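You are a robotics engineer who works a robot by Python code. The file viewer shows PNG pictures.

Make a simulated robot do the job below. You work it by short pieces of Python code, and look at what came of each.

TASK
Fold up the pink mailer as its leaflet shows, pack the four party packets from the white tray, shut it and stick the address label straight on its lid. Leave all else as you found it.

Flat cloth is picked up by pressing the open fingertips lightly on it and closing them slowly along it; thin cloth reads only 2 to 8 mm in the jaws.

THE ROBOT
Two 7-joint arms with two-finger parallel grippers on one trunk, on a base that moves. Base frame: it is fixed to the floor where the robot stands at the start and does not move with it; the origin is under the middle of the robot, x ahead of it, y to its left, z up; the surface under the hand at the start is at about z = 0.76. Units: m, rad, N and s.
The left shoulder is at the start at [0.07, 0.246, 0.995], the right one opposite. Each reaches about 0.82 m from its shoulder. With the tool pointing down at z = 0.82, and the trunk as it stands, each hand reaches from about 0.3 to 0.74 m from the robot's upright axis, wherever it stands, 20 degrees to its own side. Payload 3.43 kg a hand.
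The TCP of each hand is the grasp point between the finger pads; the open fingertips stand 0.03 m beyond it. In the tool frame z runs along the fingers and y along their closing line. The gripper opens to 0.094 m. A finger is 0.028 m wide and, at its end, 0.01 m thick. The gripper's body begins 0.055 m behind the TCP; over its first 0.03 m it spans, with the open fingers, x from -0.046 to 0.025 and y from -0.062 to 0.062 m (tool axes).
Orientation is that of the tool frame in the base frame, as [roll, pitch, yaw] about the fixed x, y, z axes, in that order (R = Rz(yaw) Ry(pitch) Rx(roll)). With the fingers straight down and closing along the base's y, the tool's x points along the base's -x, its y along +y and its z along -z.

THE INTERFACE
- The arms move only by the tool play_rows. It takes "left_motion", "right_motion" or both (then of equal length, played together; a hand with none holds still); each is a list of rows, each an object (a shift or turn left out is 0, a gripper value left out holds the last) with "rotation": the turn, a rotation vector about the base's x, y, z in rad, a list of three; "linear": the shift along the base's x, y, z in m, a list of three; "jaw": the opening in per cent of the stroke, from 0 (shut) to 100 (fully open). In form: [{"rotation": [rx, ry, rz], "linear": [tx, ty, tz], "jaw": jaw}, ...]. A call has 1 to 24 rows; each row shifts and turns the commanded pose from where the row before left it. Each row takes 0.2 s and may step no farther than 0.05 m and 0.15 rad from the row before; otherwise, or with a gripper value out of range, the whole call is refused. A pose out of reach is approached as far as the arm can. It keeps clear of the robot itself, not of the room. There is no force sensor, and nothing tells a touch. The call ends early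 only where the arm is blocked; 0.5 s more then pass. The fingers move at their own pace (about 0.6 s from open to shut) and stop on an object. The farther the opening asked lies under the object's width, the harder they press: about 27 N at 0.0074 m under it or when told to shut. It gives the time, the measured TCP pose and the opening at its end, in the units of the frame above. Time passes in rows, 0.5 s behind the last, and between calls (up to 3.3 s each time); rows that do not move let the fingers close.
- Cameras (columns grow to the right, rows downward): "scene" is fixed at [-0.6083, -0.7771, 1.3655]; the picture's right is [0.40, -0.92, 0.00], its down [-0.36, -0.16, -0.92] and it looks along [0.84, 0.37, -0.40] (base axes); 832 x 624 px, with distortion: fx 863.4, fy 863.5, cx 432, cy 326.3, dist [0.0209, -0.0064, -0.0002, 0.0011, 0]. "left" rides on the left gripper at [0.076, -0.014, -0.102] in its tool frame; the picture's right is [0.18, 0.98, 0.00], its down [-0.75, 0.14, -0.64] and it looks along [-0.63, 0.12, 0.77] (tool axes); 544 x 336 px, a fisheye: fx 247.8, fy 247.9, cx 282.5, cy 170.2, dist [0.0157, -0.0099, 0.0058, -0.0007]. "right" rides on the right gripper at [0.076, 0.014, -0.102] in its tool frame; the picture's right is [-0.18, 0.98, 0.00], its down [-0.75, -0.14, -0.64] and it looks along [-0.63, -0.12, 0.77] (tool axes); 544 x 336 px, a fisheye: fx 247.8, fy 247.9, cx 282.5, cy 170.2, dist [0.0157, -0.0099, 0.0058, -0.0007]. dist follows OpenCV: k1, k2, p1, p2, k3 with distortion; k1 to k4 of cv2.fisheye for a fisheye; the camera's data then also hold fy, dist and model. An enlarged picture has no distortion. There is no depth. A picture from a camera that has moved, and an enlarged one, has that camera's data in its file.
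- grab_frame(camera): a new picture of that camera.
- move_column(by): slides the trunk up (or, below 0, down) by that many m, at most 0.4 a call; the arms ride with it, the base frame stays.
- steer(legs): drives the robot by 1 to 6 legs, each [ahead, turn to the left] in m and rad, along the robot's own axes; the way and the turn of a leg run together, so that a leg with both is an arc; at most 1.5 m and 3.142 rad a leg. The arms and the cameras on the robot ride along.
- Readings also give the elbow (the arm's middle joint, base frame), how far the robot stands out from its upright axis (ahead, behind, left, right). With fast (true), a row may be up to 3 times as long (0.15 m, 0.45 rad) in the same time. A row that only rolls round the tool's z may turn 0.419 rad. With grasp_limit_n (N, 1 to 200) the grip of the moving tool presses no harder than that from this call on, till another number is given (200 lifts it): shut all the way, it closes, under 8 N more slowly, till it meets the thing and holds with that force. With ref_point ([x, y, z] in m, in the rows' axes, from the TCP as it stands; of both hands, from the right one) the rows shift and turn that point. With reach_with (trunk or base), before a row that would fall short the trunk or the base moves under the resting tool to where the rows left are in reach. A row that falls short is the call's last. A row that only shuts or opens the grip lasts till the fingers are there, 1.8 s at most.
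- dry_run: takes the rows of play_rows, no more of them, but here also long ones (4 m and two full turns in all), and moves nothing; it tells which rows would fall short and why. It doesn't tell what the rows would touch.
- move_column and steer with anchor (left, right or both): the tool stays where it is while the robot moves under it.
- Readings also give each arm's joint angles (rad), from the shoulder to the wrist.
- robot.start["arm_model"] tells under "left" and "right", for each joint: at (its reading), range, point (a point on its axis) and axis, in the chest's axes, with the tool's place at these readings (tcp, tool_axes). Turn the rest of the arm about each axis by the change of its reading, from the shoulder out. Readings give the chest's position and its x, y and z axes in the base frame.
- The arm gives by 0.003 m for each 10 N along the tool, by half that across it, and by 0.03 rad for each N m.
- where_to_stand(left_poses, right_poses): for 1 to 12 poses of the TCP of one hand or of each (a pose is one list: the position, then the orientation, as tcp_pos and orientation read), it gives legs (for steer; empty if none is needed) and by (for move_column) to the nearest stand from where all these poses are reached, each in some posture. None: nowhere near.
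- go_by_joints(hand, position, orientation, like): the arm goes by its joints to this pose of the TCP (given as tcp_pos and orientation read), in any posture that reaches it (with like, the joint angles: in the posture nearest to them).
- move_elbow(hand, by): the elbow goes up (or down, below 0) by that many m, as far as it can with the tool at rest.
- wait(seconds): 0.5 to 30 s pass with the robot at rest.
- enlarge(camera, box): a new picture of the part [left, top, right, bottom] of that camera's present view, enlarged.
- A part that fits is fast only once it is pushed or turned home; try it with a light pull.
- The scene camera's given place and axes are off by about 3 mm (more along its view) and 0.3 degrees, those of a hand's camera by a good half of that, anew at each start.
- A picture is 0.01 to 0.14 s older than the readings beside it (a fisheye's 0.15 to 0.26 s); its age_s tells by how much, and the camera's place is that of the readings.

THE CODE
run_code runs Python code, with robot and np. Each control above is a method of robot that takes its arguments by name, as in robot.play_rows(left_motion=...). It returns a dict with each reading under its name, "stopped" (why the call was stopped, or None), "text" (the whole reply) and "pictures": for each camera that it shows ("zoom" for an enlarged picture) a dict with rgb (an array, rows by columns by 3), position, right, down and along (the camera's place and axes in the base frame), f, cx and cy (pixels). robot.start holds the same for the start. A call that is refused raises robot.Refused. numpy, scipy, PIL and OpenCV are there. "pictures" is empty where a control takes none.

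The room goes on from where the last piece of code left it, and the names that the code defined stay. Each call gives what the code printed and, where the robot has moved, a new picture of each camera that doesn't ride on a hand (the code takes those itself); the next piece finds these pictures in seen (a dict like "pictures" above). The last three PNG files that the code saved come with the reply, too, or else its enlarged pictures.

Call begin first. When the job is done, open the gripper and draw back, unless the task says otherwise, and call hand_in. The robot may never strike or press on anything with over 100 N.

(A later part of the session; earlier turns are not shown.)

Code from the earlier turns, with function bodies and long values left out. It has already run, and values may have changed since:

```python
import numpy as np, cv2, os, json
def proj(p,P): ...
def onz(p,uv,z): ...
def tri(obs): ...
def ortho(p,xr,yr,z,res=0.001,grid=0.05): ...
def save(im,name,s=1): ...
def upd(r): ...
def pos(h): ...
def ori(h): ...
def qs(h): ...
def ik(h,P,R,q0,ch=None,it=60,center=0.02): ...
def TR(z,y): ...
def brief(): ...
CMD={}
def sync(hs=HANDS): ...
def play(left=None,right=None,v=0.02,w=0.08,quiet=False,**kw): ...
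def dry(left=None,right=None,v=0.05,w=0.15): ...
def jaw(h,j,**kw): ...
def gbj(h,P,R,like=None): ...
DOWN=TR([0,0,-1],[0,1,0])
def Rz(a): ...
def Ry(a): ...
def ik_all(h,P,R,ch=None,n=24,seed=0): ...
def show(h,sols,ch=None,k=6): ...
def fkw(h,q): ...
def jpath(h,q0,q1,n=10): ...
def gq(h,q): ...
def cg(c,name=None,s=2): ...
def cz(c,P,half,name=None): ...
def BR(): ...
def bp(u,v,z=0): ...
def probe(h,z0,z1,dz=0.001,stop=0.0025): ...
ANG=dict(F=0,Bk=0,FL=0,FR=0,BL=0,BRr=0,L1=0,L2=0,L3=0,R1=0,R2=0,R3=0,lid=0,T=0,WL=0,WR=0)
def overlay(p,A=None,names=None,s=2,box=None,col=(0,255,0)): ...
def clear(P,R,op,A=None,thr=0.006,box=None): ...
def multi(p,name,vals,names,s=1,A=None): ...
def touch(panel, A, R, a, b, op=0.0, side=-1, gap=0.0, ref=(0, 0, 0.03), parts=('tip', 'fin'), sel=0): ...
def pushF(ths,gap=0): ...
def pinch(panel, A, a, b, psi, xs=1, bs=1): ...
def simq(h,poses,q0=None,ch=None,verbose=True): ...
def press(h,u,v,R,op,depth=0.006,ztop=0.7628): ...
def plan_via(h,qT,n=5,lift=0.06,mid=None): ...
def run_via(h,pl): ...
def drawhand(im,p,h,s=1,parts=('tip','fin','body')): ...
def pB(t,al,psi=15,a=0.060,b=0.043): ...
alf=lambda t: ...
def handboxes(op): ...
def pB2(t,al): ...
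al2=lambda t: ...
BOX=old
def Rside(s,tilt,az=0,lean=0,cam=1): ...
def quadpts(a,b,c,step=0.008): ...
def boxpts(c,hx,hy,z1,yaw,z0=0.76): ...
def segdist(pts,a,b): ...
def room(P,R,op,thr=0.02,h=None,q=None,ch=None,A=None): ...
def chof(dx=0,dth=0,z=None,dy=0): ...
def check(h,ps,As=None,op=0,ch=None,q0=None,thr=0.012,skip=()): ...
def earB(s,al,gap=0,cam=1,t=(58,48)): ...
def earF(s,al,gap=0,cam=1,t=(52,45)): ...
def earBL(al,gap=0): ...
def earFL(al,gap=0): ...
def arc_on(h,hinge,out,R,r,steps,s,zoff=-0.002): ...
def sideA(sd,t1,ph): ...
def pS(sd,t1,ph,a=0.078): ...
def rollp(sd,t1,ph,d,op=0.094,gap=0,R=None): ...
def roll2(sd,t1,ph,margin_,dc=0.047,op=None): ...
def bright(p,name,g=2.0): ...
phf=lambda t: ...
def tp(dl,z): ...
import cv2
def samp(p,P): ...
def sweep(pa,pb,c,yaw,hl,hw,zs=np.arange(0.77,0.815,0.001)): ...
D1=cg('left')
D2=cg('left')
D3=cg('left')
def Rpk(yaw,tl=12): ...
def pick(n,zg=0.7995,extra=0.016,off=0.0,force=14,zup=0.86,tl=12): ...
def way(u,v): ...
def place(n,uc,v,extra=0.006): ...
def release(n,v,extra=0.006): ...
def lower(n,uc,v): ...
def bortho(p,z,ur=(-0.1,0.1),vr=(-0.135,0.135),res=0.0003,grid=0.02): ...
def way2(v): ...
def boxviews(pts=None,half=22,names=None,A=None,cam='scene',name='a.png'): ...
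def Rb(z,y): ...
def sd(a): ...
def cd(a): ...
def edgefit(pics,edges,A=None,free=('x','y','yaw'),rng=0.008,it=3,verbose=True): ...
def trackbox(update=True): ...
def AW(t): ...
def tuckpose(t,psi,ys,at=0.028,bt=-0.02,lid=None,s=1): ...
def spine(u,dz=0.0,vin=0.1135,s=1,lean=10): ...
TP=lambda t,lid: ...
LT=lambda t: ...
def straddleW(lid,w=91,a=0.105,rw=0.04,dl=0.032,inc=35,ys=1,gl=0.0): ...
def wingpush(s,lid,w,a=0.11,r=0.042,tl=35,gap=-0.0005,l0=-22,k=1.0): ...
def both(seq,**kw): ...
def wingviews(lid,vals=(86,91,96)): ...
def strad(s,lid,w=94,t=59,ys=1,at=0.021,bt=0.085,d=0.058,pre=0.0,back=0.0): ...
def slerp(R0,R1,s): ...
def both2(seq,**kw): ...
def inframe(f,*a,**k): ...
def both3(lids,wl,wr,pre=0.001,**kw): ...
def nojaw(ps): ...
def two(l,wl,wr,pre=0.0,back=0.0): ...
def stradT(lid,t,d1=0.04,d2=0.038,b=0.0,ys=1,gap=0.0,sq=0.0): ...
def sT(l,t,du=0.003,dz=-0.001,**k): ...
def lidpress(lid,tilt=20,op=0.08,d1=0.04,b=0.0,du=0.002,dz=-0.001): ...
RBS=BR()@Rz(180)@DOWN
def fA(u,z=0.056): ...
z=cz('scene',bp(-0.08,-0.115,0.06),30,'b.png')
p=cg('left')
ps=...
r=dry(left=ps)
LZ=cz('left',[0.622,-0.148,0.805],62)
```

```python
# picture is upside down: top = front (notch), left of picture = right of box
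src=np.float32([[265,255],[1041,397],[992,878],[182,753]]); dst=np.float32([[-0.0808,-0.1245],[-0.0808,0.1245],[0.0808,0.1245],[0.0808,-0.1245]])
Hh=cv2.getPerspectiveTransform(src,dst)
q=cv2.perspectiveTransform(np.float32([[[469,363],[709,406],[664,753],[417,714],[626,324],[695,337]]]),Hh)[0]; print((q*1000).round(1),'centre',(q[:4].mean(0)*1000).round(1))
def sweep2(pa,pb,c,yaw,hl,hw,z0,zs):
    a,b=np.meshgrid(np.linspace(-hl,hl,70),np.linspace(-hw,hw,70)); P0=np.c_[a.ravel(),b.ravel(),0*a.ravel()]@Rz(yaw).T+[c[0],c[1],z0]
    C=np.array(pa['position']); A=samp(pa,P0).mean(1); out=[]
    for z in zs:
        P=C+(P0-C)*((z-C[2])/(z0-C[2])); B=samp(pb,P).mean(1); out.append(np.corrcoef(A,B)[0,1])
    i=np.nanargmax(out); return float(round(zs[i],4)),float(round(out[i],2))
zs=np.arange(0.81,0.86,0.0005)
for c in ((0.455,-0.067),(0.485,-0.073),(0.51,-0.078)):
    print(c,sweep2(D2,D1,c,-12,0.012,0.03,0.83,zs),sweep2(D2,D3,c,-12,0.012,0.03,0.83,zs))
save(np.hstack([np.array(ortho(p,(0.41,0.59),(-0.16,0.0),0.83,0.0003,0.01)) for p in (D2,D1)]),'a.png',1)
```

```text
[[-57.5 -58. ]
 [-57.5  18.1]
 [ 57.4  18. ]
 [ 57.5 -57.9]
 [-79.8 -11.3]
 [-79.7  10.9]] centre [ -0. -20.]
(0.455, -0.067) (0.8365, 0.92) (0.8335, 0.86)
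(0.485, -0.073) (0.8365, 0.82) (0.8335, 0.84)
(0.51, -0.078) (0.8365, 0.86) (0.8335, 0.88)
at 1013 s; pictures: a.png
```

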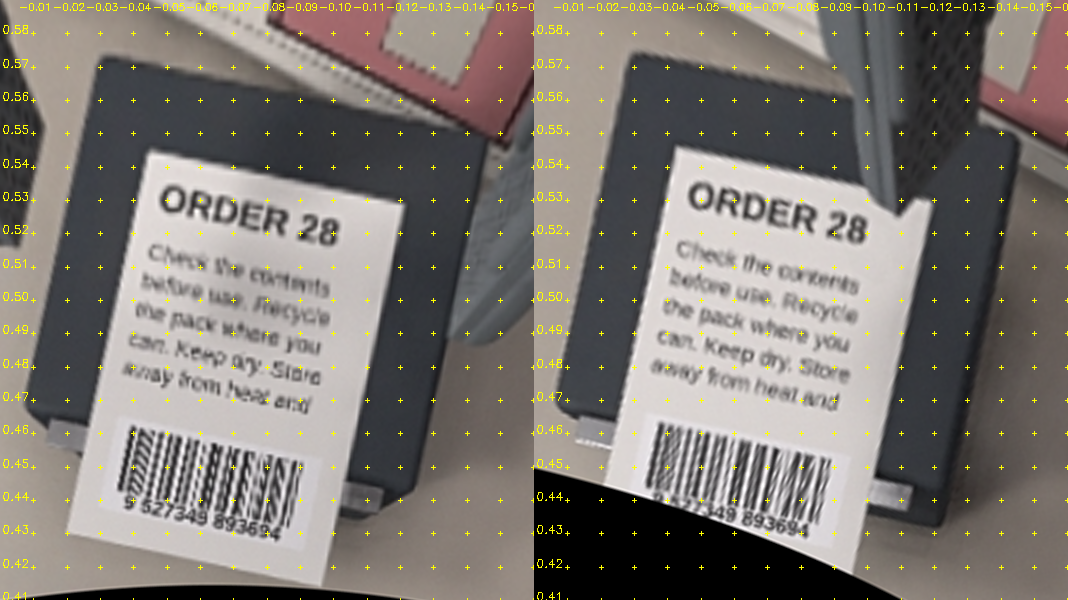

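```python
LAB=dict(yaw=-11.6,z=0.835,front=np.array([0.4225,-0.0575]))
def Rlab(yaw,pitch,ys): return Rz(yaw)@Ry(pitch)@TR([1,0,0],[0,0,ys])
Pd=np.r_[LAB['front'],0.835]+Rz(-11.6)@[0.018-0.03,0,0]
for dx,z in ((-0.15,1.12),(-0.15,1.25),(-0.10,1.15),(-0.2,1.12)):
    ch=chof(dx,0,z)
    for ys in (1,-1):
        print('--',dx,z,ys)
        Rd=Rlab(-11.6,0,ys); Rp=Rlab(BOX['yaw'],20,ys); Pp=bp(-0.045,-0.02,0.105)-Rp[:,2]*0.03
        show('left',ik_all('left',Pd,Rd,ch,n=14),ch,k=2); show('left',ik_all('left',Pp,Rp,ch,n=14),ch,k=2)
```

```text
-- -0.15 1.12 1
   [ 1.48  1.67  0.66  2.05 -1.63  1.27 -2.47] m 0.46 elb [0.09 0.14 1.1 ]
   [ 1.58  1.69  0.56  2.05 -1.63  1.25 -2.47] m 0.46 elb [0.08 0.14 1.09]
   [ 0.93  0.02  1.58  1.64 -1.12  2.29  2.36] m 0.42 elb [ 0.23 -0.23  0.95]
   [ 0.87  0.02  1.63  1.64 -1.17  2.27  2.33] m 0.42 elb [ 0.22 -0.23  0.94]
-- -0.15 1.12 -1
   [ 0.96  1.64  1.15  2.05 -1.62  1.32  0.67] m 0.46 elb [0.1  0.14 1.11]
   [ 1.02  1.64  1.09  2.05 -1.62  1.32  0.67] m 0.46 elb [0.1  0.14 1.1 ]
   [ 0.92  0.02  1.59  1.64 -1.14  2.29 -0.79] m 0.42 elb [ 0.22 -0.23  0.94]
   [ 1.15  0.    1.4   1.64 -0.9   2.35 -0.63] m 0.4 elb [ 0.25 -0.25  1.  ]
-- -0.15 1.25 1
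   [ 0.26  1.24  1.71  1.58 -1.79  1.45 -2.39] m 0.61 elb [0.13 0.1  1.13]
   [ 0.93  1.17  0.87  1.58 -1.67  1.71 -2.43] m 0.57 elb [0.18 0.08 1.15]
   [ 0.68 -0.04  1.57  1.3  -1.14  1.92  2.72] m 0.28 elb [ 0.17 -0.23  1.03]
   [ 0.76 -0.04  1.47  1.3  -1.06  1.97  2.76] m 0.24 elb [ 0.19 -0.24  1.04]
-- -0.15 1.25 -1
   [ 0.85  1.19  0.98  1.58 -1.68  1.67  0.71] m 0.93 elb [0.17 0.08 1.15]
   [ 0.5   1.24  1.42  1.58 -1.75  1.53  0.73] m 0.93 elb [0.14 0.1  1.14]
   [ 0.77 -0.05  1.46  1.3  -1.05  1.97 -0.38] m 0.36 elb [ 0.19 -0.24  1.04]
   [ 0.92 -0.08  1.29  1.3  -0.87  2.03 -0.28] m 0.33 elb [ 0.21 -0.25  1.07]
-- -0.1 1.15 1
   [ 1.75  1.75  0.26  2.03 -1.82  1.35 -2.46] m 0.48 elb [0.11 0.13 1.11]
   [ 1.09  1.62  0.85  2.03 -1.78  1.51 -2.49] m 0.48 elb [0.15 0.12 1.13]
   [ 0.73  0.02  1.59  1.69 -1.38  2.36  2.27] m 0.42 elb [ 0.24 -0.24  0.93]
   [ 0.95  0.01  1.42  1.69 -1.22  2.49  2.36] m 0.37 elb [ 0.27 -0.25  0.98]
-- -0.1 1.15 -1
   [ 0.95  1.62  0.99  2.03 -1.78  1.52  0.65] m 0.48 elb [0.15 0.12 1.13]
   [ 0.86  1.62  1.07  2.03 -1.78  1.52  0.65] m 0.48 elb [0.15 0.12 1.13]
   [ 0.93  0.01  1.43  1.69 -1.23  2.49 -0.79] m 0.38 elb [ 0.27 -0.25  0.97]
   [ 1.03 -0.01  1.36  1.69 -1.14  2.52 -0.73] m 0.34 elb [ 0.28 -0.26  1.  ]
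-- -0.2 1.12 1
   [ 2.02  1.1  -0.06  1.95 -1.41  1.67 -2.42] m 0.56 elb [0.17 0.08 1.15]
   [ 1.98  1.4   0.15  1.95 -1.47  1.39 -2.45] m 0.55 elb [0.11 0.13 1.11]
   [ 0.95  0.    1.65  1.49 -0.98  2.07  2.46] m 0.4 elb [ 0.18 -0.22  0.95]
   [ 0.91 -0.    1.68  1.49 -1.01  2.06  2.44] m 0.4 elb [ 0.18 -0.22  0.95]
-- -0.2 1.12 -1
   [ 1.04  1.54  1.17  1.95 -1.5   1.24  0.67] m 0.56 elb [0.08 0.14 1.09]
   [ 1.06  1.53  1.15  1.95 -1.5   1.24  0.67] m 0.56 elb [0.08 0.14 1.09]
   [ 0.9  -0.    1.7   1.49 -1.03  2.05 -0.71] m 0.4 elb [ 0.17 -0.22  0.94]
   [ 1.19 -0.01  1.42  1.49 -0.72  2.12 -0.49] m 0.39 elb [ 0.21 -0.23  1.01]
at 1013 s; pictures: none, as the robot has not moved
```

```python
play(left=[(np.array([0.54,-0.09,0.95]),Rz(-20)@Ry(-12)@DOWN,40)],v=0.025)
r=upd(robot.steer(legs=[[-0.15,0.0]])); sync(); brief()
Rd=Rlab(-11.6,0,-1); dl=Rz(-11.6)@[1,0,0]
Ppre=Pd-dl*0.075+[0,0,0.03]
qT,e=ik('left',Ppre,Rd,[0.85,1.19,0.98,1.58,-1.68,1.67,0.71]); print(qT,e)
pl=plan_via('left',qT,n=5,mid=[-0.0,0,0.03])
for P,R,q in pl: print(room(P,R,0.04,0.04,'left',q))
```

```text
left at [ 0.54   -0.0887  0.953 ] err mm [0.  1.3 3. ] rot [-0.001 -0.001  0.004] open 0.0376 qm 0.31
left [ 0.4007 -0.0437  0.9528] z [ 0.2  -0.07 -0.98] y [ 0.34  0.94 -0.  ] open 0.0376 q [ 2.66  0.7  -0.4   2.03 -0.73 -0.32  0.07] elb [0.19 0.01 1.43]
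right [ 0.1992 -0.7477  0.9305] z [-0.   -0.01 -1.  ] y [-0.64  0.77 -0.  ] open 0.0817 q [ 1.29  1.19  1.5   2.02 -1.34 -1.59  0.34] elb [-0.09 -0.89  1.21]
t 1016.5 base [-0.1302, -0.3527, -0.309] chest [-0.127, -0.3544, 1.2476] stopped None
[ 0.8069  1.3799  0.934   1.8284 -1.8654  1.806   0.5841] 6.854167214939026e-06
0.2 [ 0.388 -0.043  0.953] [ 0.31 -0.34 -0.89] [ 2.94  0.95 -0.65  2.06 -0.2  -0.26 -0.63] 0.0001 []
0.4 [ 0.375 -0.042  0.946] [ 0.47 -0.55 -0.69] [ 2.73  0.89 -0.75  2.03 -2.11  0.7   1.05] 0.0 []
0.6 [ 0.363 -0.041  0.929] [ 0.67 -0.59 -0.44] [ 1.19  1.93  1.08  2.02 -2.54  0.47  1.43] 0.0 []
0.8 [ 0.35  -0.041  0.9  ] [ 0.87 -0.44 -0.21] [ 1.37  1.78  0.64  1.97 -1.98  0.99  0.85] 0.0 []
1.0 [ 0.337 -0.04   0.865] [ 0.98 -0.2   0.  ] [ 0.81  1.38  0.93  1.83 -1.87  1.81  0.58] 0.0 []
[]
[]
[]
[]
[]
at 1017 s; pictures: scene
```

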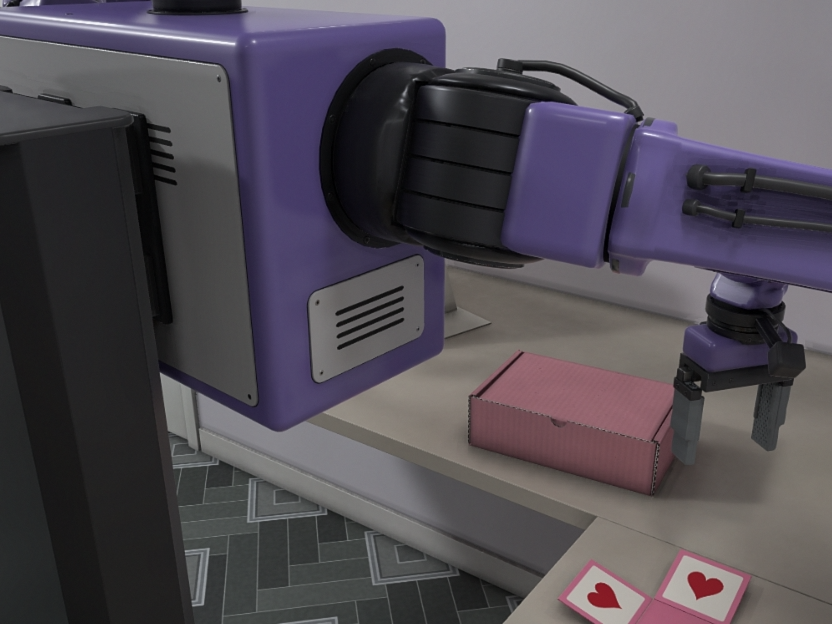

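```python
import inspect
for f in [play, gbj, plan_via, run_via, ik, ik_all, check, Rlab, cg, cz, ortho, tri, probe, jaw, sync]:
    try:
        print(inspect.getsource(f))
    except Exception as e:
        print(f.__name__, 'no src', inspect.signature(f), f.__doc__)
print(LAB, Pd, dl, Ppre, qT)
p=cg('left'); save(p['rgb'],'l.png',2)
```

```text
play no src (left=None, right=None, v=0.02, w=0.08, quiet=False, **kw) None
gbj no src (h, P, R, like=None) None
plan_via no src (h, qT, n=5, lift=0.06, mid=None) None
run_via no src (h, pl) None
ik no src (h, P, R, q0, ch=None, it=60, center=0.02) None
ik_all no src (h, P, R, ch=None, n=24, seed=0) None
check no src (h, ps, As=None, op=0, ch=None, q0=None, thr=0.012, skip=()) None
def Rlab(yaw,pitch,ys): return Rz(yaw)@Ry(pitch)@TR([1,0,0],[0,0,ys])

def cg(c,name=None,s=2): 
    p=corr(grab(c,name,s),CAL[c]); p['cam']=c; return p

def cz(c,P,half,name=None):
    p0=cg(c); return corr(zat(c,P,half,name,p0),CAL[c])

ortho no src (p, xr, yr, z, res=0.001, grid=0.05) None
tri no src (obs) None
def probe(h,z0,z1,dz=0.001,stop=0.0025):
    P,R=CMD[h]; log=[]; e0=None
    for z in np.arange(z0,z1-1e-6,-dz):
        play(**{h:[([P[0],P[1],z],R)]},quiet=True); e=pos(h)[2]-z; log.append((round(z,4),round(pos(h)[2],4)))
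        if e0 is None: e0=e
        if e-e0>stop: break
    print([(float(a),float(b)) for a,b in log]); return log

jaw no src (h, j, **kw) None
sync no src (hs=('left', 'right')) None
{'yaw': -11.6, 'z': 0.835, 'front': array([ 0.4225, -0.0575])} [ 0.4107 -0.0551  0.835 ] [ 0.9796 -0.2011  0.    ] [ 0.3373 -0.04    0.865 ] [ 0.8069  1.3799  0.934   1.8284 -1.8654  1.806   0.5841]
at 1017 s; pictures: l.png
```

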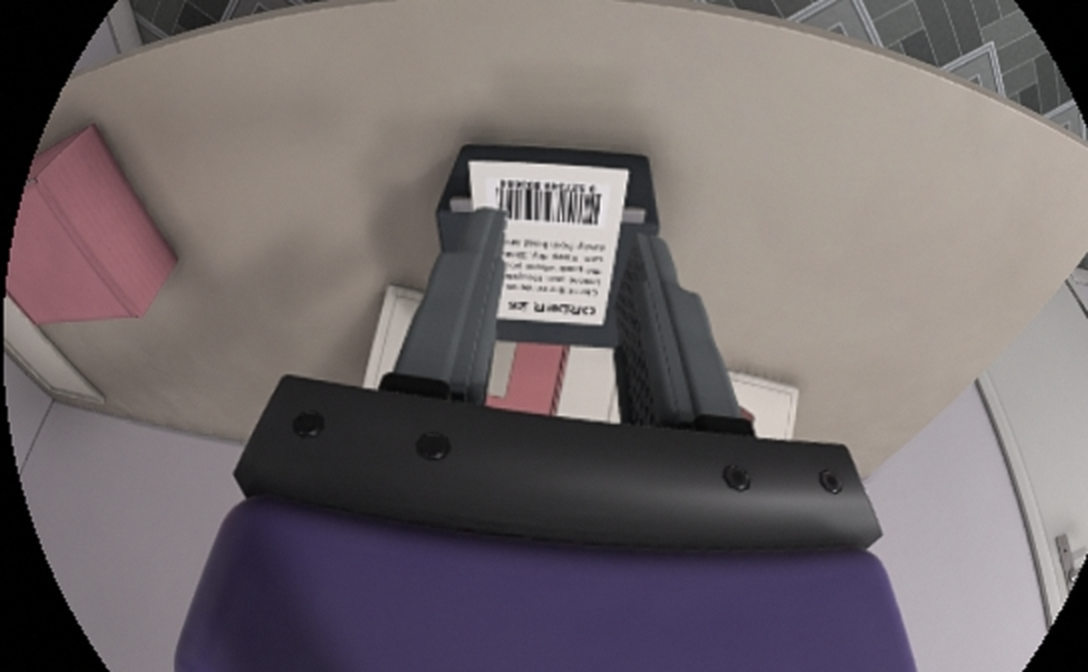

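```python
print(pos('left'), qs('left')); print(np.round(CMD['left'][1],3))
for x in pl: print(x if not isinstance(x,(tuple,list)) else [np.round(np.array(y),2).tolist() for y in x])
for D in (D1,D2,D3): print(D['position'], D['along'], D['rgb'].shape)
print(p['position'],p['along'])
z=cz('left',[0.4225,-0.0575,0.835],90,'z.png')
```

```text
[ 0.4007 -0.0437  0.9528] [ 2.656  0.7   -0.401  2.028 -0.731 -0.321  0.07 ]
[[-0.921  0.338  0.196]
 [ 0.33   0.941 -0.071]
 [-0.208 -0.001 -0.978]]
[[0.39, -0.04, 0.95], [[-0.9, 0.29, 0.31], [0.18, 0.92, -0.34], [-0.39, -0.25, -0.89]], [2.94, 0.95, -0.65, 2.06, -0.2, -0.26, -0.63]]
[[0.38, -0.04, 0.95], [[-0.87, 0.14, 0.47], [-0.17, 0.82, -0.55], [-0.46, -0.56, -0.69]], [2.73, 0.89, -0.75, 2.03, -2.11, 0.7, 1.05]]
[[0.36, -0.04, 0.93], [[-0.74, -0.03, 0.67], [-0.56, 0.58, -0.59], [-0.37, -0.82, -0.44]], [1.19, 1.93, 1.08, 2.02, -2.54, 0.47, 1.43]]
[[0.35, -0.04, 0.9], [[-0.48, -0.09, 0.87], [-0.86, 0.27, -0.44], [-0.19, -0.96, -0.21]], [1.37, 1.78, 0.64, 1.97, -1.98, 0.99, 0.85]]
[[0.34, -0.04, 0.87], [[-0.2, -0.0, 0.98], [-0.98, 0.0, -0.2], [0.0, -1.0, 0.0]], [0.81, 1.38, 0.93, 1.83, -1.87, 1.81, 0.58]]
[ 0.4034 -0.1191  1.0128] [ 0.5612 -0.3075 -0.7684] (336, 544, 3)
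[ 0.4136 -0.0711  1.014 ] [ 0.636  -0.0102 -0.7716] (336, 544, 3)
[0.387  0.0948 1.0832] [ 0.5942  0.2332 -0.7697] (336, 544, 3)
[ 0.3057 -0.0229  1.0383] [ 0.769  -0.1515 -0.6211]
at 1017 s; pictures: z.png
```

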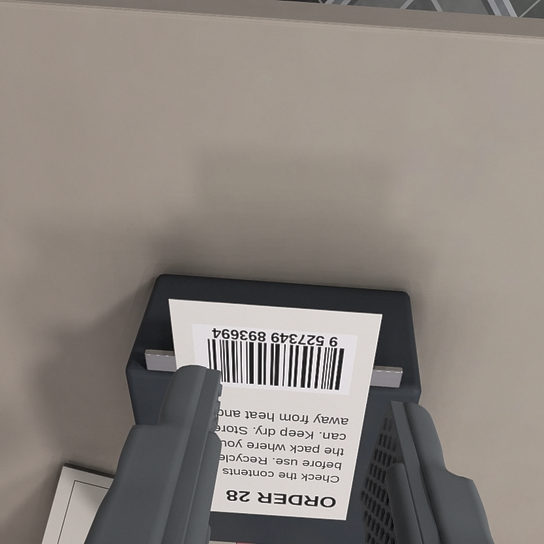

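```python
Z0=z
for zz in (0.83,0.835,0.84):
    c=[onz(Z0,px,zz) for px in [(168.5,298.5),(383,315),(346,520)]]
    print(zz,np.round(c,4).tolist(),np.linalg.norm(c[0]-c[1]),np.linalg.norm(c[2]-c[1]))
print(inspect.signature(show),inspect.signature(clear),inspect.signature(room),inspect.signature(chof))
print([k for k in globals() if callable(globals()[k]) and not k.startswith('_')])
P1=np.array([0.33,-0.03,0.97])
r=ik('left',P1,Rd,qT); print(r)
r=ik('left',P1,CMD['left'][1],qs('left')); print(r)
```

```text
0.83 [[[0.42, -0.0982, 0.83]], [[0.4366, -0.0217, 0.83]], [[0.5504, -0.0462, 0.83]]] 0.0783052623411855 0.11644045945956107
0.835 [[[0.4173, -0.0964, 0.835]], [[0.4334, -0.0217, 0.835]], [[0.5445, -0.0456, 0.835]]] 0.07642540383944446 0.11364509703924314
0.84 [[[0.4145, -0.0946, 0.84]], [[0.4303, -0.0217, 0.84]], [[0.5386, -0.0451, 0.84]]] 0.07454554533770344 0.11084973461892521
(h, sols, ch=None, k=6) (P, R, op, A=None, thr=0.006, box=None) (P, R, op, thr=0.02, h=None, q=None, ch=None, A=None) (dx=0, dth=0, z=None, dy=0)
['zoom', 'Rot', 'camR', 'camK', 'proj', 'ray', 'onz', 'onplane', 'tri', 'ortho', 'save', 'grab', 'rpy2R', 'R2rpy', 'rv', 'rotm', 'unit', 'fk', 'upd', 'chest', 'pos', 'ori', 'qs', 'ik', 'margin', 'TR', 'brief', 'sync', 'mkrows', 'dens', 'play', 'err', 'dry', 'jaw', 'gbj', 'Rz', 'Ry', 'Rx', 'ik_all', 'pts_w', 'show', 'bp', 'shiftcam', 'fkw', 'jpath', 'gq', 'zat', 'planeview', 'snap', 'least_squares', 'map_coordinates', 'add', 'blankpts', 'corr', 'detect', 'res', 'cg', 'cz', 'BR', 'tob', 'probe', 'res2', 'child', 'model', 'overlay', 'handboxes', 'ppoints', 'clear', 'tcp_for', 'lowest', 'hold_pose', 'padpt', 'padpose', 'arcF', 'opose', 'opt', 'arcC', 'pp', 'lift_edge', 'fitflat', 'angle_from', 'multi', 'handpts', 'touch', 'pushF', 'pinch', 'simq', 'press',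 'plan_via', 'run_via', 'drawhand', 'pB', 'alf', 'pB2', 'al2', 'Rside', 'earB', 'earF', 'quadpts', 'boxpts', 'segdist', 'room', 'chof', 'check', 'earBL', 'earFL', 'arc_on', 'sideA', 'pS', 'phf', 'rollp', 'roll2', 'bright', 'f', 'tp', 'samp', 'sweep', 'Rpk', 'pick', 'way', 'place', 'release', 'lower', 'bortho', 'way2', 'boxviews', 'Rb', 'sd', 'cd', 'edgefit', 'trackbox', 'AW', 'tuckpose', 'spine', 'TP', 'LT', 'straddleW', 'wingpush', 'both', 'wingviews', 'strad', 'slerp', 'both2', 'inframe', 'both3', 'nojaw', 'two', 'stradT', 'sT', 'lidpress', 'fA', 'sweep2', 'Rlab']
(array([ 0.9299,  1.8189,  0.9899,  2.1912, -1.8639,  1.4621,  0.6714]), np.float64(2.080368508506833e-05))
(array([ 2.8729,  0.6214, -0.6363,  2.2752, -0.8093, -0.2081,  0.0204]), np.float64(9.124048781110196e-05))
at 1017 s; pictures: none, as the robot has not moved
```

```python
LAB={'yaw':-12.1,'z':0.835,'front':np.array([0.4254,-0.059])}
Rd=Rlab(-12.1,0,-1); dl=Rd[:,2].copy()
play(left=[(P1,CMD['left'][1])])
q0=qs('left'); q1=ik('left',P1,Rd,qT)[0]
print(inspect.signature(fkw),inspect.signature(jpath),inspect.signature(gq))
for s in np.linspace(0,1,9):
    q=q0+(q1-q0)*s
    r=fkw('left',q)
    print(round(s,2),[np.round(np.array(x),3).tolist() for x in r][:2])
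```

```text
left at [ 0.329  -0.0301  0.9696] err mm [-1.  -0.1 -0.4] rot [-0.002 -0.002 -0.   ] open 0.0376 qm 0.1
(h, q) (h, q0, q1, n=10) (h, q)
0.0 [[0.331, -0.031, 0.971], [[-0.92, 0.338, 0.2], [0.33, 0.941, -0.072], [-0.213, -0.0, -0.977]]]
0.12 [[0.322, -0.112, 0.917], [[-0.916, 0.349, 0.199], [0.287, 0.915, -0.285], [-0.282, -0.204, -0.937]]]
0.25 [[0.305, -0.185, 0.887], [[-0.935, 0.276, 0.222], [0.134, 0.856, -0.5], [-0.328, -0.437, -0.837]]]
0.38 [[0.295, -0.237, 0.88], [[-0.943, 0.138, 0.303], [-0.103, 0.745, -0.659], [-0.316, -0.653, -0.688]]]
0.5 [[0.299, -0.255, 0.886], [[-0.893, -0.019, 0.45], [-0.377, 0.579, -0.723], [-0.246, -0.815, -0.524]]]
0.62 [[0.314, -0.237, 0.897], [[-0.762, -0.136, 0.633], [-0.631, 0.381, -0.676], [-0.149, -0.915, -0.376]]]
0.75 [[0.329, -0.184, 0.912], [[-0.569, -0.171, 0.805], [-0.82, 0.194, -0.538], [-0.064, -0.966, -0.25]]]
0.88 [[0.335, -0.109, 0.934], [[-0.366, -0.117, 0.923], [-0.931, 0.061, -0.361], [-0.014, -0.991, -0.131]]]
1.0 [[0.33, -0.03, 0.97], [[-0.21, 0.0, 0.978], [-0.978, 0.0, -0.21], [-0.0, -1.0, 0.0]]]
at 1018 s; pictures: scene
```

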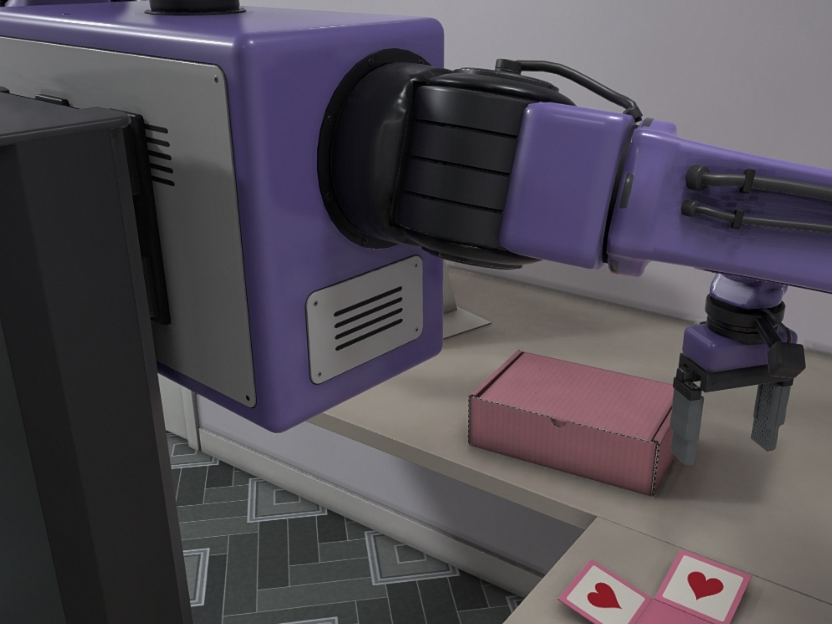

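```python
try:
    gbj('left',P1,Rd,q1)
except Exception as e: print('refused',e)
print(pos('left'),qs('left'))
p=cg('left'); save(p['rgb'],'l.png',2)
```

```text
left at [ 0.3306 -0.0301  0.9706] err mm [ 0.6 -0.1  0.6] rot [ 0.003  0.001 -0.   ] open 0.0376 qm 0.35
[ 0.3306 -0.0301  0.9706] [ 1.082  1.824  0.852  2.168 -1.876  1.419  0.689]
at 1022 s; pictures: scene, l.png
```

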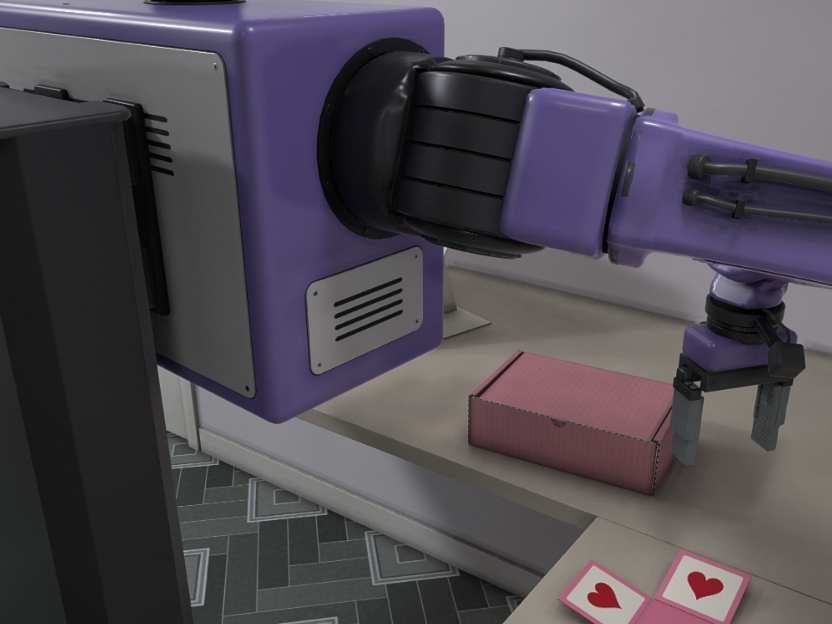

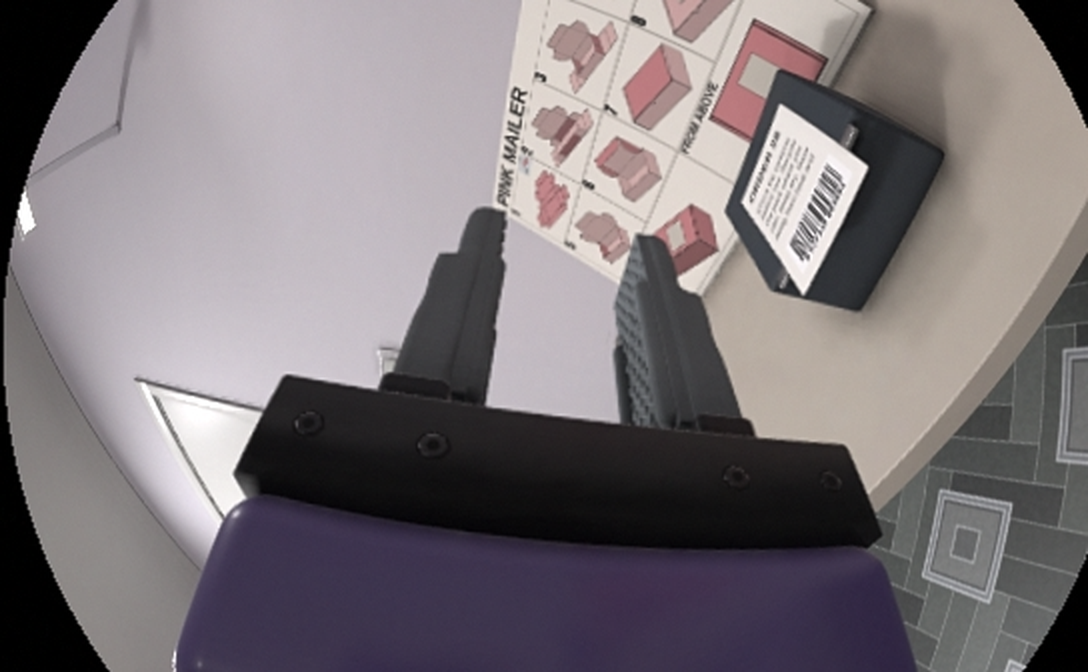

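```python
Z1=cz('left',[0.47,-0.07,0.83],70,'z1.png')
F=np.array([*LAB['front'],LAB['z']])
Pd=F+0.018*dl-0.03*dl
Ppre=Pd-0.075*dl+[0,0,0.03]
play(left=[(Ppre,Rd)])
Z2=cz('left',[0.46,-0.066,0.83],80,'z2.png')
print(qs('left'))
```

```text
left at [ 0.3405 -0.0411  0.865 ] err mm [ 0.2 -0.3  0. ] rot [ 0.001 -0.    -0.   ] open 0.0376 qm 0.69
[ 1.012  1.342  0.707  1.824 -1.845  1.85   0.581]
at 1024 s; pictures: scene, z1.png, z2.png
```

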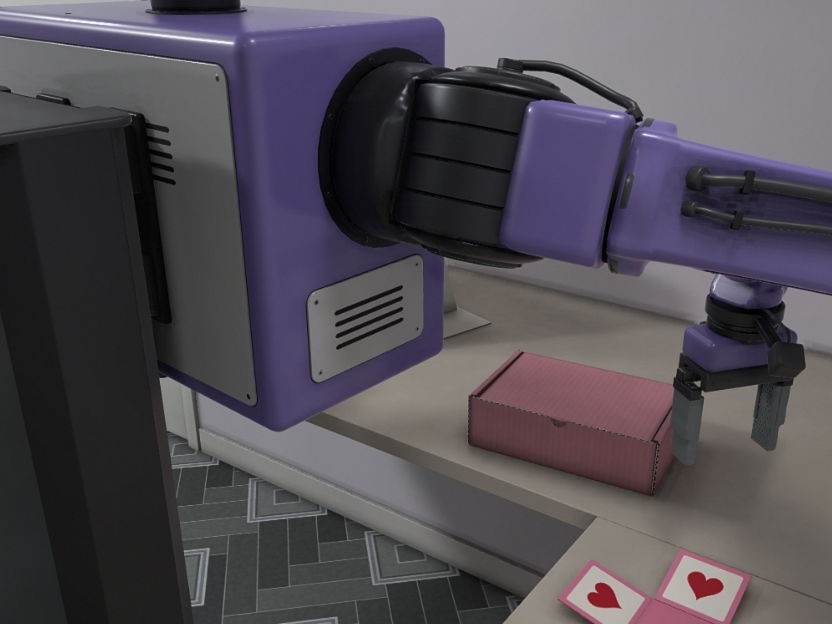

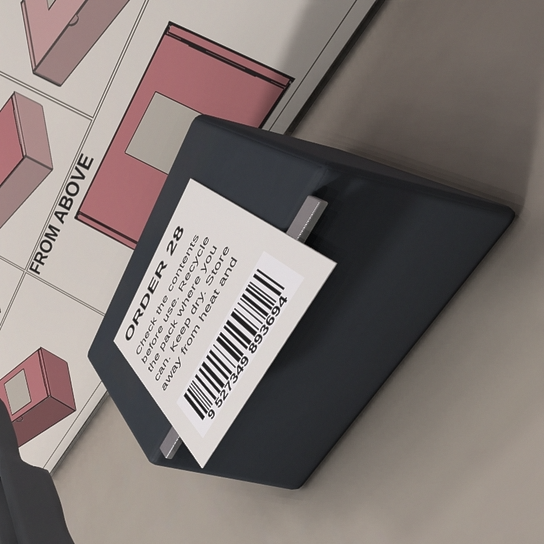

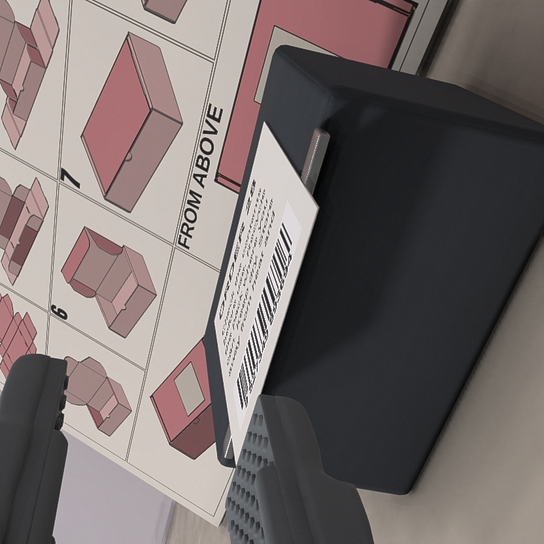

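```python
def T_(o):
    r=tri(o); return r
fr=T_([(Z0,(168.5,298.5)),(Z1,(336.5,263)),(Z2,(319,207))]); print('FR',fr)
fl=T_([(Z0,(383,315)),(Z1,(203,468))]); print('FL',fl)
bl=T_([(Z0,(346,520)),(Z1,(114,341)),(Z2,(215,326))]); print('BL',bl)
br_=T_([(Z1,(190,179)),(Z2,(265,121))]); print('BR',br_)
print('bar front top right',T_([(Z0,(146,350)),(Z1,(321,200)),(Z2,(321,131))]))
print('disp top front right',T_([(Z1,(326,166)),(Z2,(330,88))]))
from PIL import Image
a=Image.fromarray(Z2['rgb']).crop((200,60,400,260)).resize((800,800),Image.LANCZOS); a.save('a.png')
a=Image.fromarray(Z1['rgb']).crop((230,130,380,280)).resize((800,800),Image.LANCZOS); a.save('b.png')
```

```text
FR (array([ 0.4199, -0.0953,  0.8285]), [array([ 8.2, -3.3]), array([  4.7, -11.4]), array([-4.3,  0.3])])
FL (array([ 0.433 , -0.0193,  0.833 ]), [array([ 6.3, -4.8]), array([-0.8, -7.2])])
BL (array([ 0.5516, -0.043 ,  0.8283]), [array([ 6.4, -1.4]), array([ 3.6, -3.5]), array([-3.1, -3.6])])
BR (array([ 0.5402, -0.1194,  0.8266]), [array([ 1.1, -4.1]), array([-0.5,  5. ])])
bar front top right (array([ 0.4408, -0.1125,  0.828 ]), [array([ 5.4, -1.6]), array([ 4.8, -9.8]), array([-3.9,  2.9])])
disp top front right (array([ 0.4501, -0.1222,  0.8255]), [array([ 2.9, -6.8]), array([-1.7,  8.6])])
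at 1024 s; pictures: a.png, b.png
```

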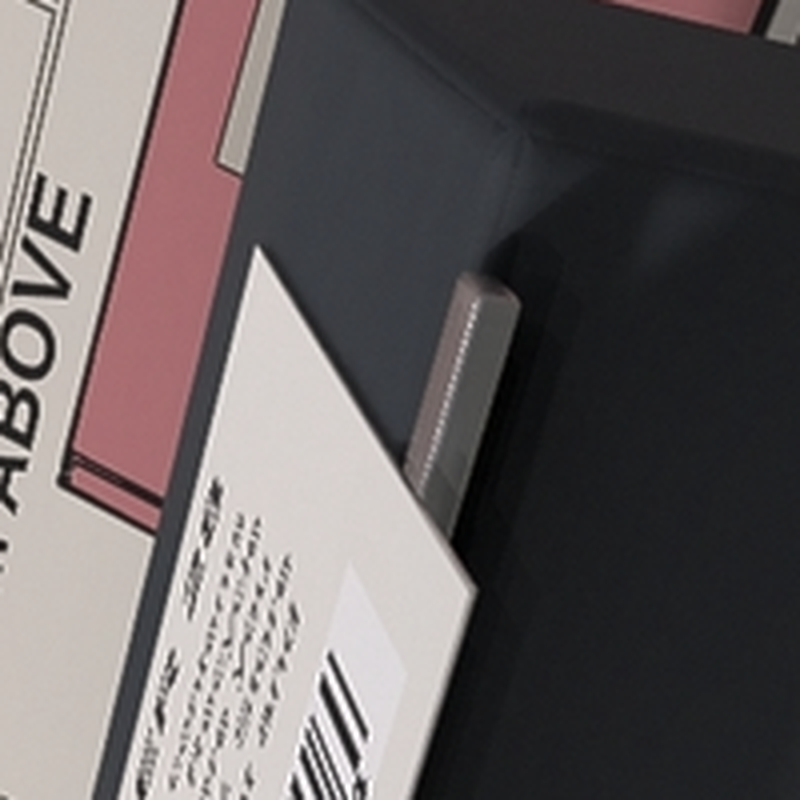

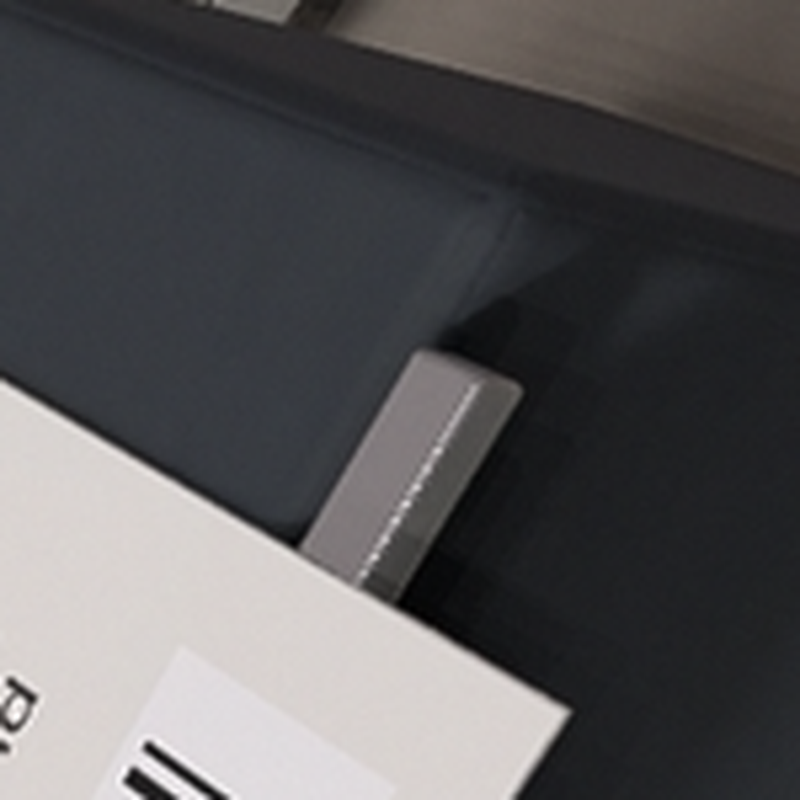

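```python
print(onz(Z1,(515,212),0.76),onz(Z1,(300,488),0.76),onz(Z0,(158,275),0.76),onz(Z0,(410,292),0.76))
LAB={'yaw':-11.8,'z':0.830,'front':np.array([0.4275,-0.058])}
Rd=Rlab(-11.8,0,-1); dl=Rd[:,2].copy(); F=np.array([*LAB['front'],LAB['z']])
Pd=F+0.018*dl-0.03*dl
play(left=[(Pd-0.06*dl+[0,0,0.0],Rd,34),(Pd-0.032*dl,Rd,34)],v=0.012)
Z3=cz('left',F+0.01*dl,70,'z3.png')
p=cg('left'); save(p['rgb'],'l.png',2)
```

```text
[[ 0.4422 -0.1188  0.76  ]] [[ 0.4673 -0.005   0.76  ]] [[ 0.4462 -0.1247  0.76  ]] [[ 0.4701 -0.0081  0.76  ]]
left at [ 0.3848 -0.0497  0.829 ] err mm [ 0.4 -0.7 -1. ] rot [-0.    -0.002  0.002] open 0.0318 qm 0.9
at 1026 s; pictures: scene, z3.png, l.png
```

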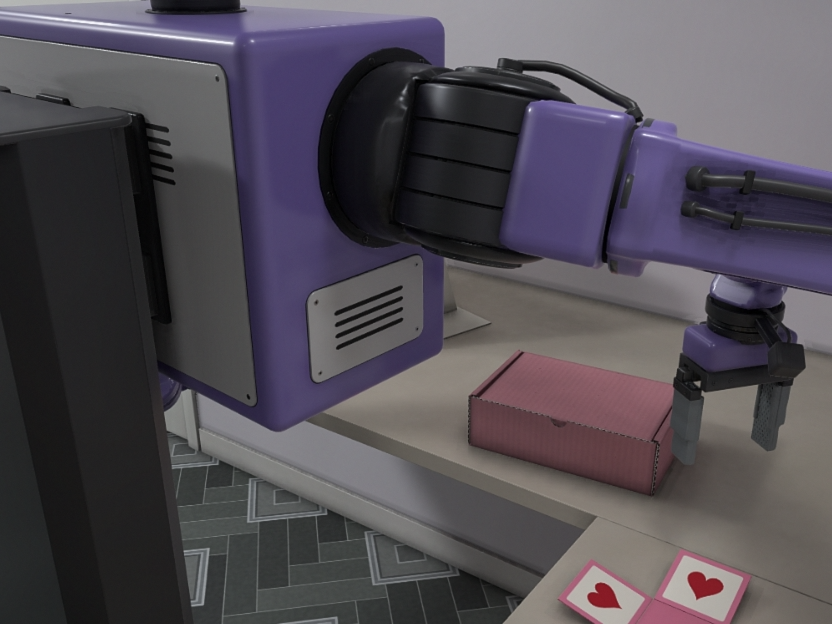

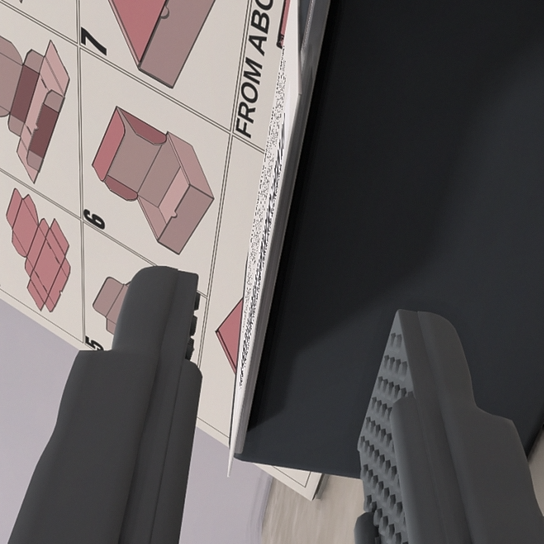

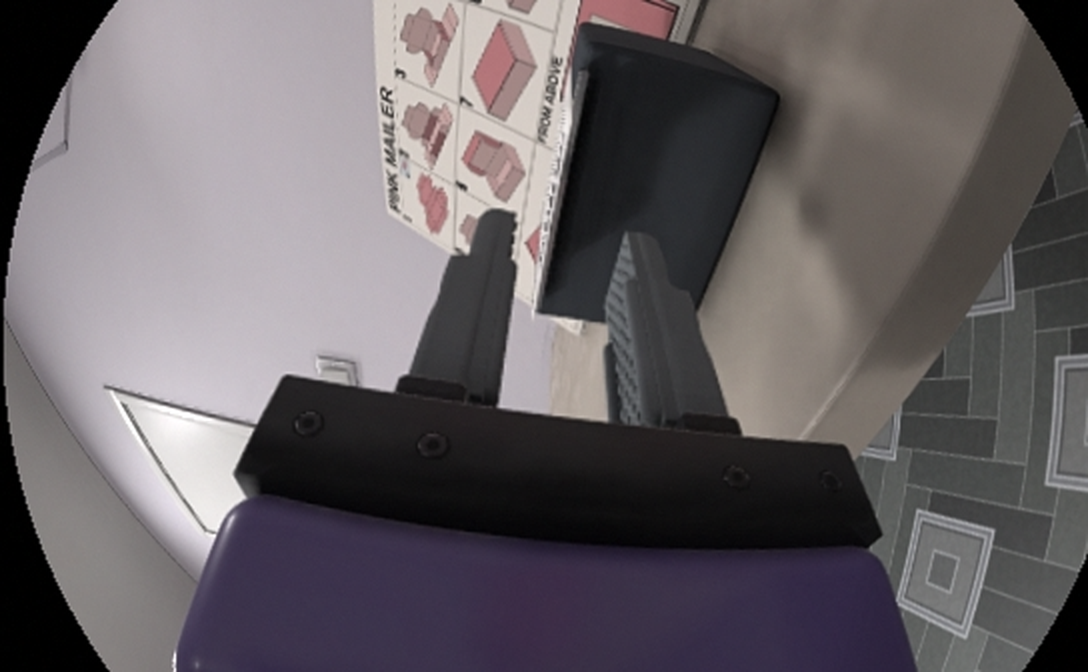

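```python
import cv2
nl=np.array([-dl[1],dl[0],0])
def labc(F,dl,L=0.115,W=0.076):
    nl=np.array([-dl[1],dl[0],0]); return np.array([F-nl*W/2,F+nl*W/2,F+nl*W/2+dl*L,F-nl*W/2+dl*L])
for zz in (0.83,0.833,0.836):
    print(zz,np.round(proj(Z3,labc(np.array([*LAB['front'],zz]),dl)),1).tolist())
print(Z3['position'])
a=Image.fromarray(Z3['rgb']).crop((220,0,360,140)).resize((700,700),Image.LANCZOS)
b=Image.fromarray(Z3['rgb']).crop((170,360,310,500)).resize((700,700),Image.LANCZOS)
c=Image.new('RGB',(1400,700)); c.paste(a,(0,0)); c.paste(b,(700,0)); c.save('a.png')
```

```text
0.83 [[317.4, 98.4], [240.8, 471.2], [257.8, 247.2], [308.3, -28.5]]
0.833 [[298.9, 94.4], [226.9, 469.0], [248.4, 245.4], [297.0, -31.1]]
0.836 [[280.2, 90.5], [212.9, 466.8], [238.9, 243.6], [285.6, -33.7]]
[ 0.266  -0.1023  0.8415]
at 1026 s; pictures: a.png
```

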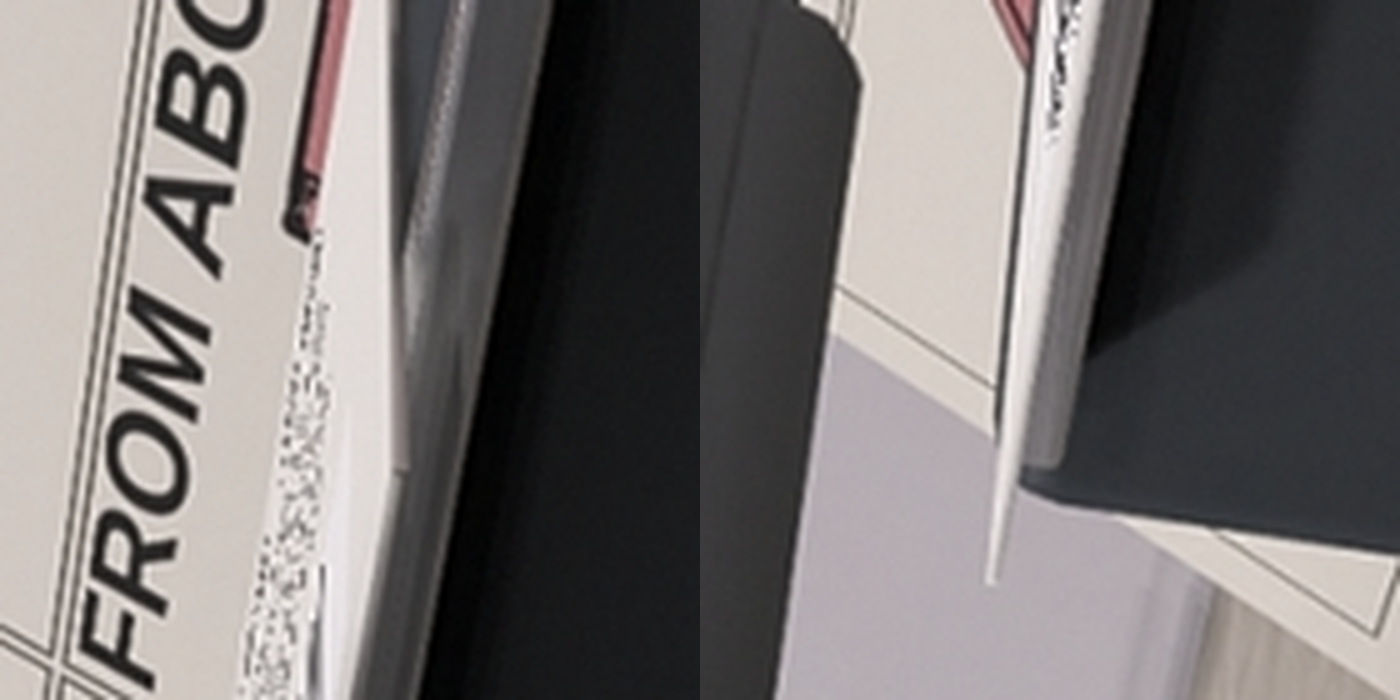

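```python
fr=tri([(Z1,(336.5,263)),(Z2,(319,207)),(Z3,(299,94))]); print('FR',fr)
fl=tri([(Z1,(203,468)),(Z3,(228,476.5))]); print('FL',fl)
print('BL',tri([(Z1,(114,341)),(Z2,(215,326))]),'BR',tri([(Z1,(190,179)),(Z2,(265,121))]))
for zz in (0.8328,):
  for Z,pxs in ((Z1,[(336.5,263),(203,468),(114,341),(190,179)]),(Z0,[(168.5,298.5),(383,315),(346,520)])):
    c=np.array([onz(Z,px,zz)[0] for px in pxs]); print(np.round(c,4).tolist(), np.round(np.linalg.norm(c-np.roll(c,-1,0),axis=1),4))
P=pos('left'); R=ori('left')
for s in (-1,1): print([np.round(proj(Z3,P+R@np.array([x,s*0.0159,0.03])),1).tolist() for x in (0.01,0,-0.01)])
```

```text
FR (array([ 0.4149, -0.0943,  0.8313]), [array([ 6.2, -8.2]), array([-11.4,   3.4]), array([11.2, 11.1])])
FL (array([ 0.4337, -0.0181,  0.8321]), [array([-0.6, -4.4]), array([1.1, 7.8])])
BL (array([ 0.5628, -0.0398,  0.8248]), [array([-0.2, -0.4]), array([0.2, 0.5])]) BR (array([ 0.5402, -0.1194,  0.8266]), [array([ 1.1, -4.1]), array([-0.5,  5. ])])
[[0.4138, -0.0918, 0.8328], [0.4311, -0.0172, 0.8328], [0.5445, -0.0418, 0.8328], [0.5267, -0.1163, 0.8328]] [0.0765 0.116  0.0766 0.1155]
[[0.4185, -0.0972, 0.8328], [0.4348, -0.0217, 0.8328], [0.5471, -0.0459, 0.8328]] [0.0773 0.1149 0.1385]
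[[[194.4, 277.3]], [[187.0, 330.8]], [[180.2, 380.0]]]
[[[381.7, 311.6]], [[366.9, 362.3]], [[353.3, 409.1]]]
at 1026 s; pictures: none, as the robot has not moved
```

```python
LAB={'yaw':-12.2,'z':0.834,'front':np.array([0.4245,-0.0565])}
Rd=Rlab(-12.2,0,-1); dl=Rd[:,2].copy(); F=np.array([*LAB['front'],LAB['z']])
Pd=F+0.017*dl-0.03*dl
play(left=[(Pd-0.025*dl,Rd,24),(Pd,Rd,24)],v=0.008)
Z4=cz('left',F+0.01*dl,70,'z4.png')
print(np.round(proj(Z4,labc(F,dl)),1).tolist())
```

```text
left at [ 0.4125 -0.0523  0.8337] err mm [ 0.7  1.5 -0.3] rot [ 0.001 -0.004 -0.   ] open 0.0226 qm 0.94
[[325.2, 71.2], [235.8, 491.0], [259.5, 201.3], [315.7, -104.1]]
at 1027 s; pictures: scene, z4.png
```

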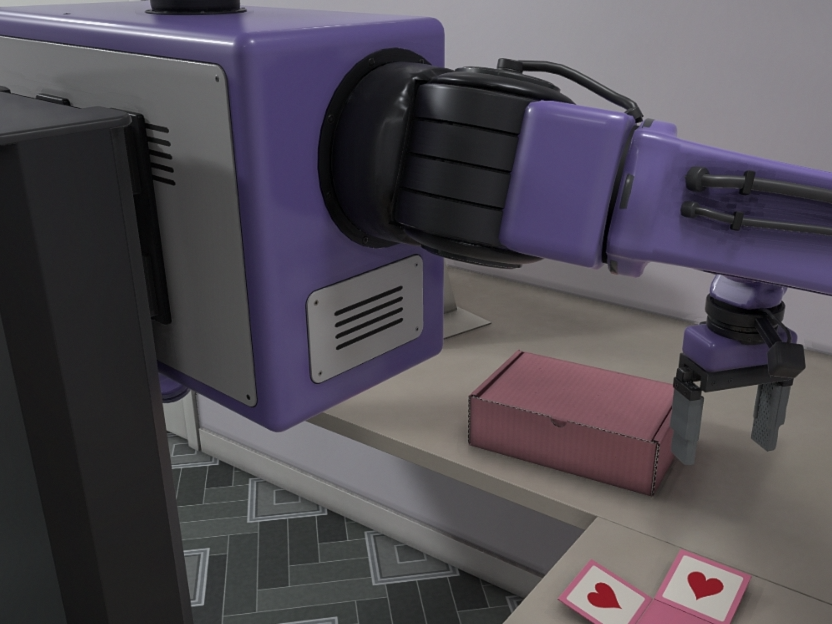

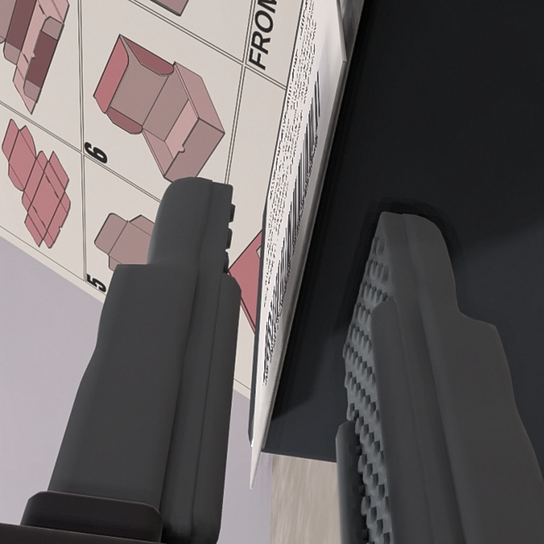

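```python
play(left=[(Pd+[0,-0.0007,-0.0007],Rd)])
jaw('left',0)
robot.wait(seconds=0.5); 
r=robot.play_rows(left_motion=[{'jaw':0}]); upd(r); print(r['text'][:600])
Z5=cz('left',F+0.02*dl,80,'z5.png')
Pg,Rg=pos('left').copy(),ori('left').copy()
```

```text
left at [ 0.4125 -0.0544  0.8332] err mm [ 0.7  0.1 -0.1] rot [ 0.001 -0.002 -0.   ] open 0.0226 qm 0.94
left open 0.0 None
t: 1029.0
left_tcp_pos: [0.4116, -0.0547, 0.8356]
left_orientation: [-1.565, -0.002, -1.783]
left_opening: 0.0
left_joint angles: [1.025, 1.141, 0.747, 1.578, -1.655, 1.758, 0.719]
left_elbow: [0.1921, 0.0706, 1.1563]
right_tcp_pos: [0.1972, -0.7486, 0.9311]
right_orientation: [-3.139, -0.004, -2.449]
right_opening: 0.0817
right_joint angles: [1.272, 1.19, 1.527, 2.025, -1.344, -1.597, 0.339]
right_elbow: [-0.0893, -0.8954, 1.2065]
left joints allow a turn about the tool's z of: [3.665, -2.269]
trunk travel left (down, up): [-0.828, 0.012]
robot x, y, heading: [-0.1303, -0.3528, -0.309]
stands
at 1029 s; pictures: scene, z5.png
```

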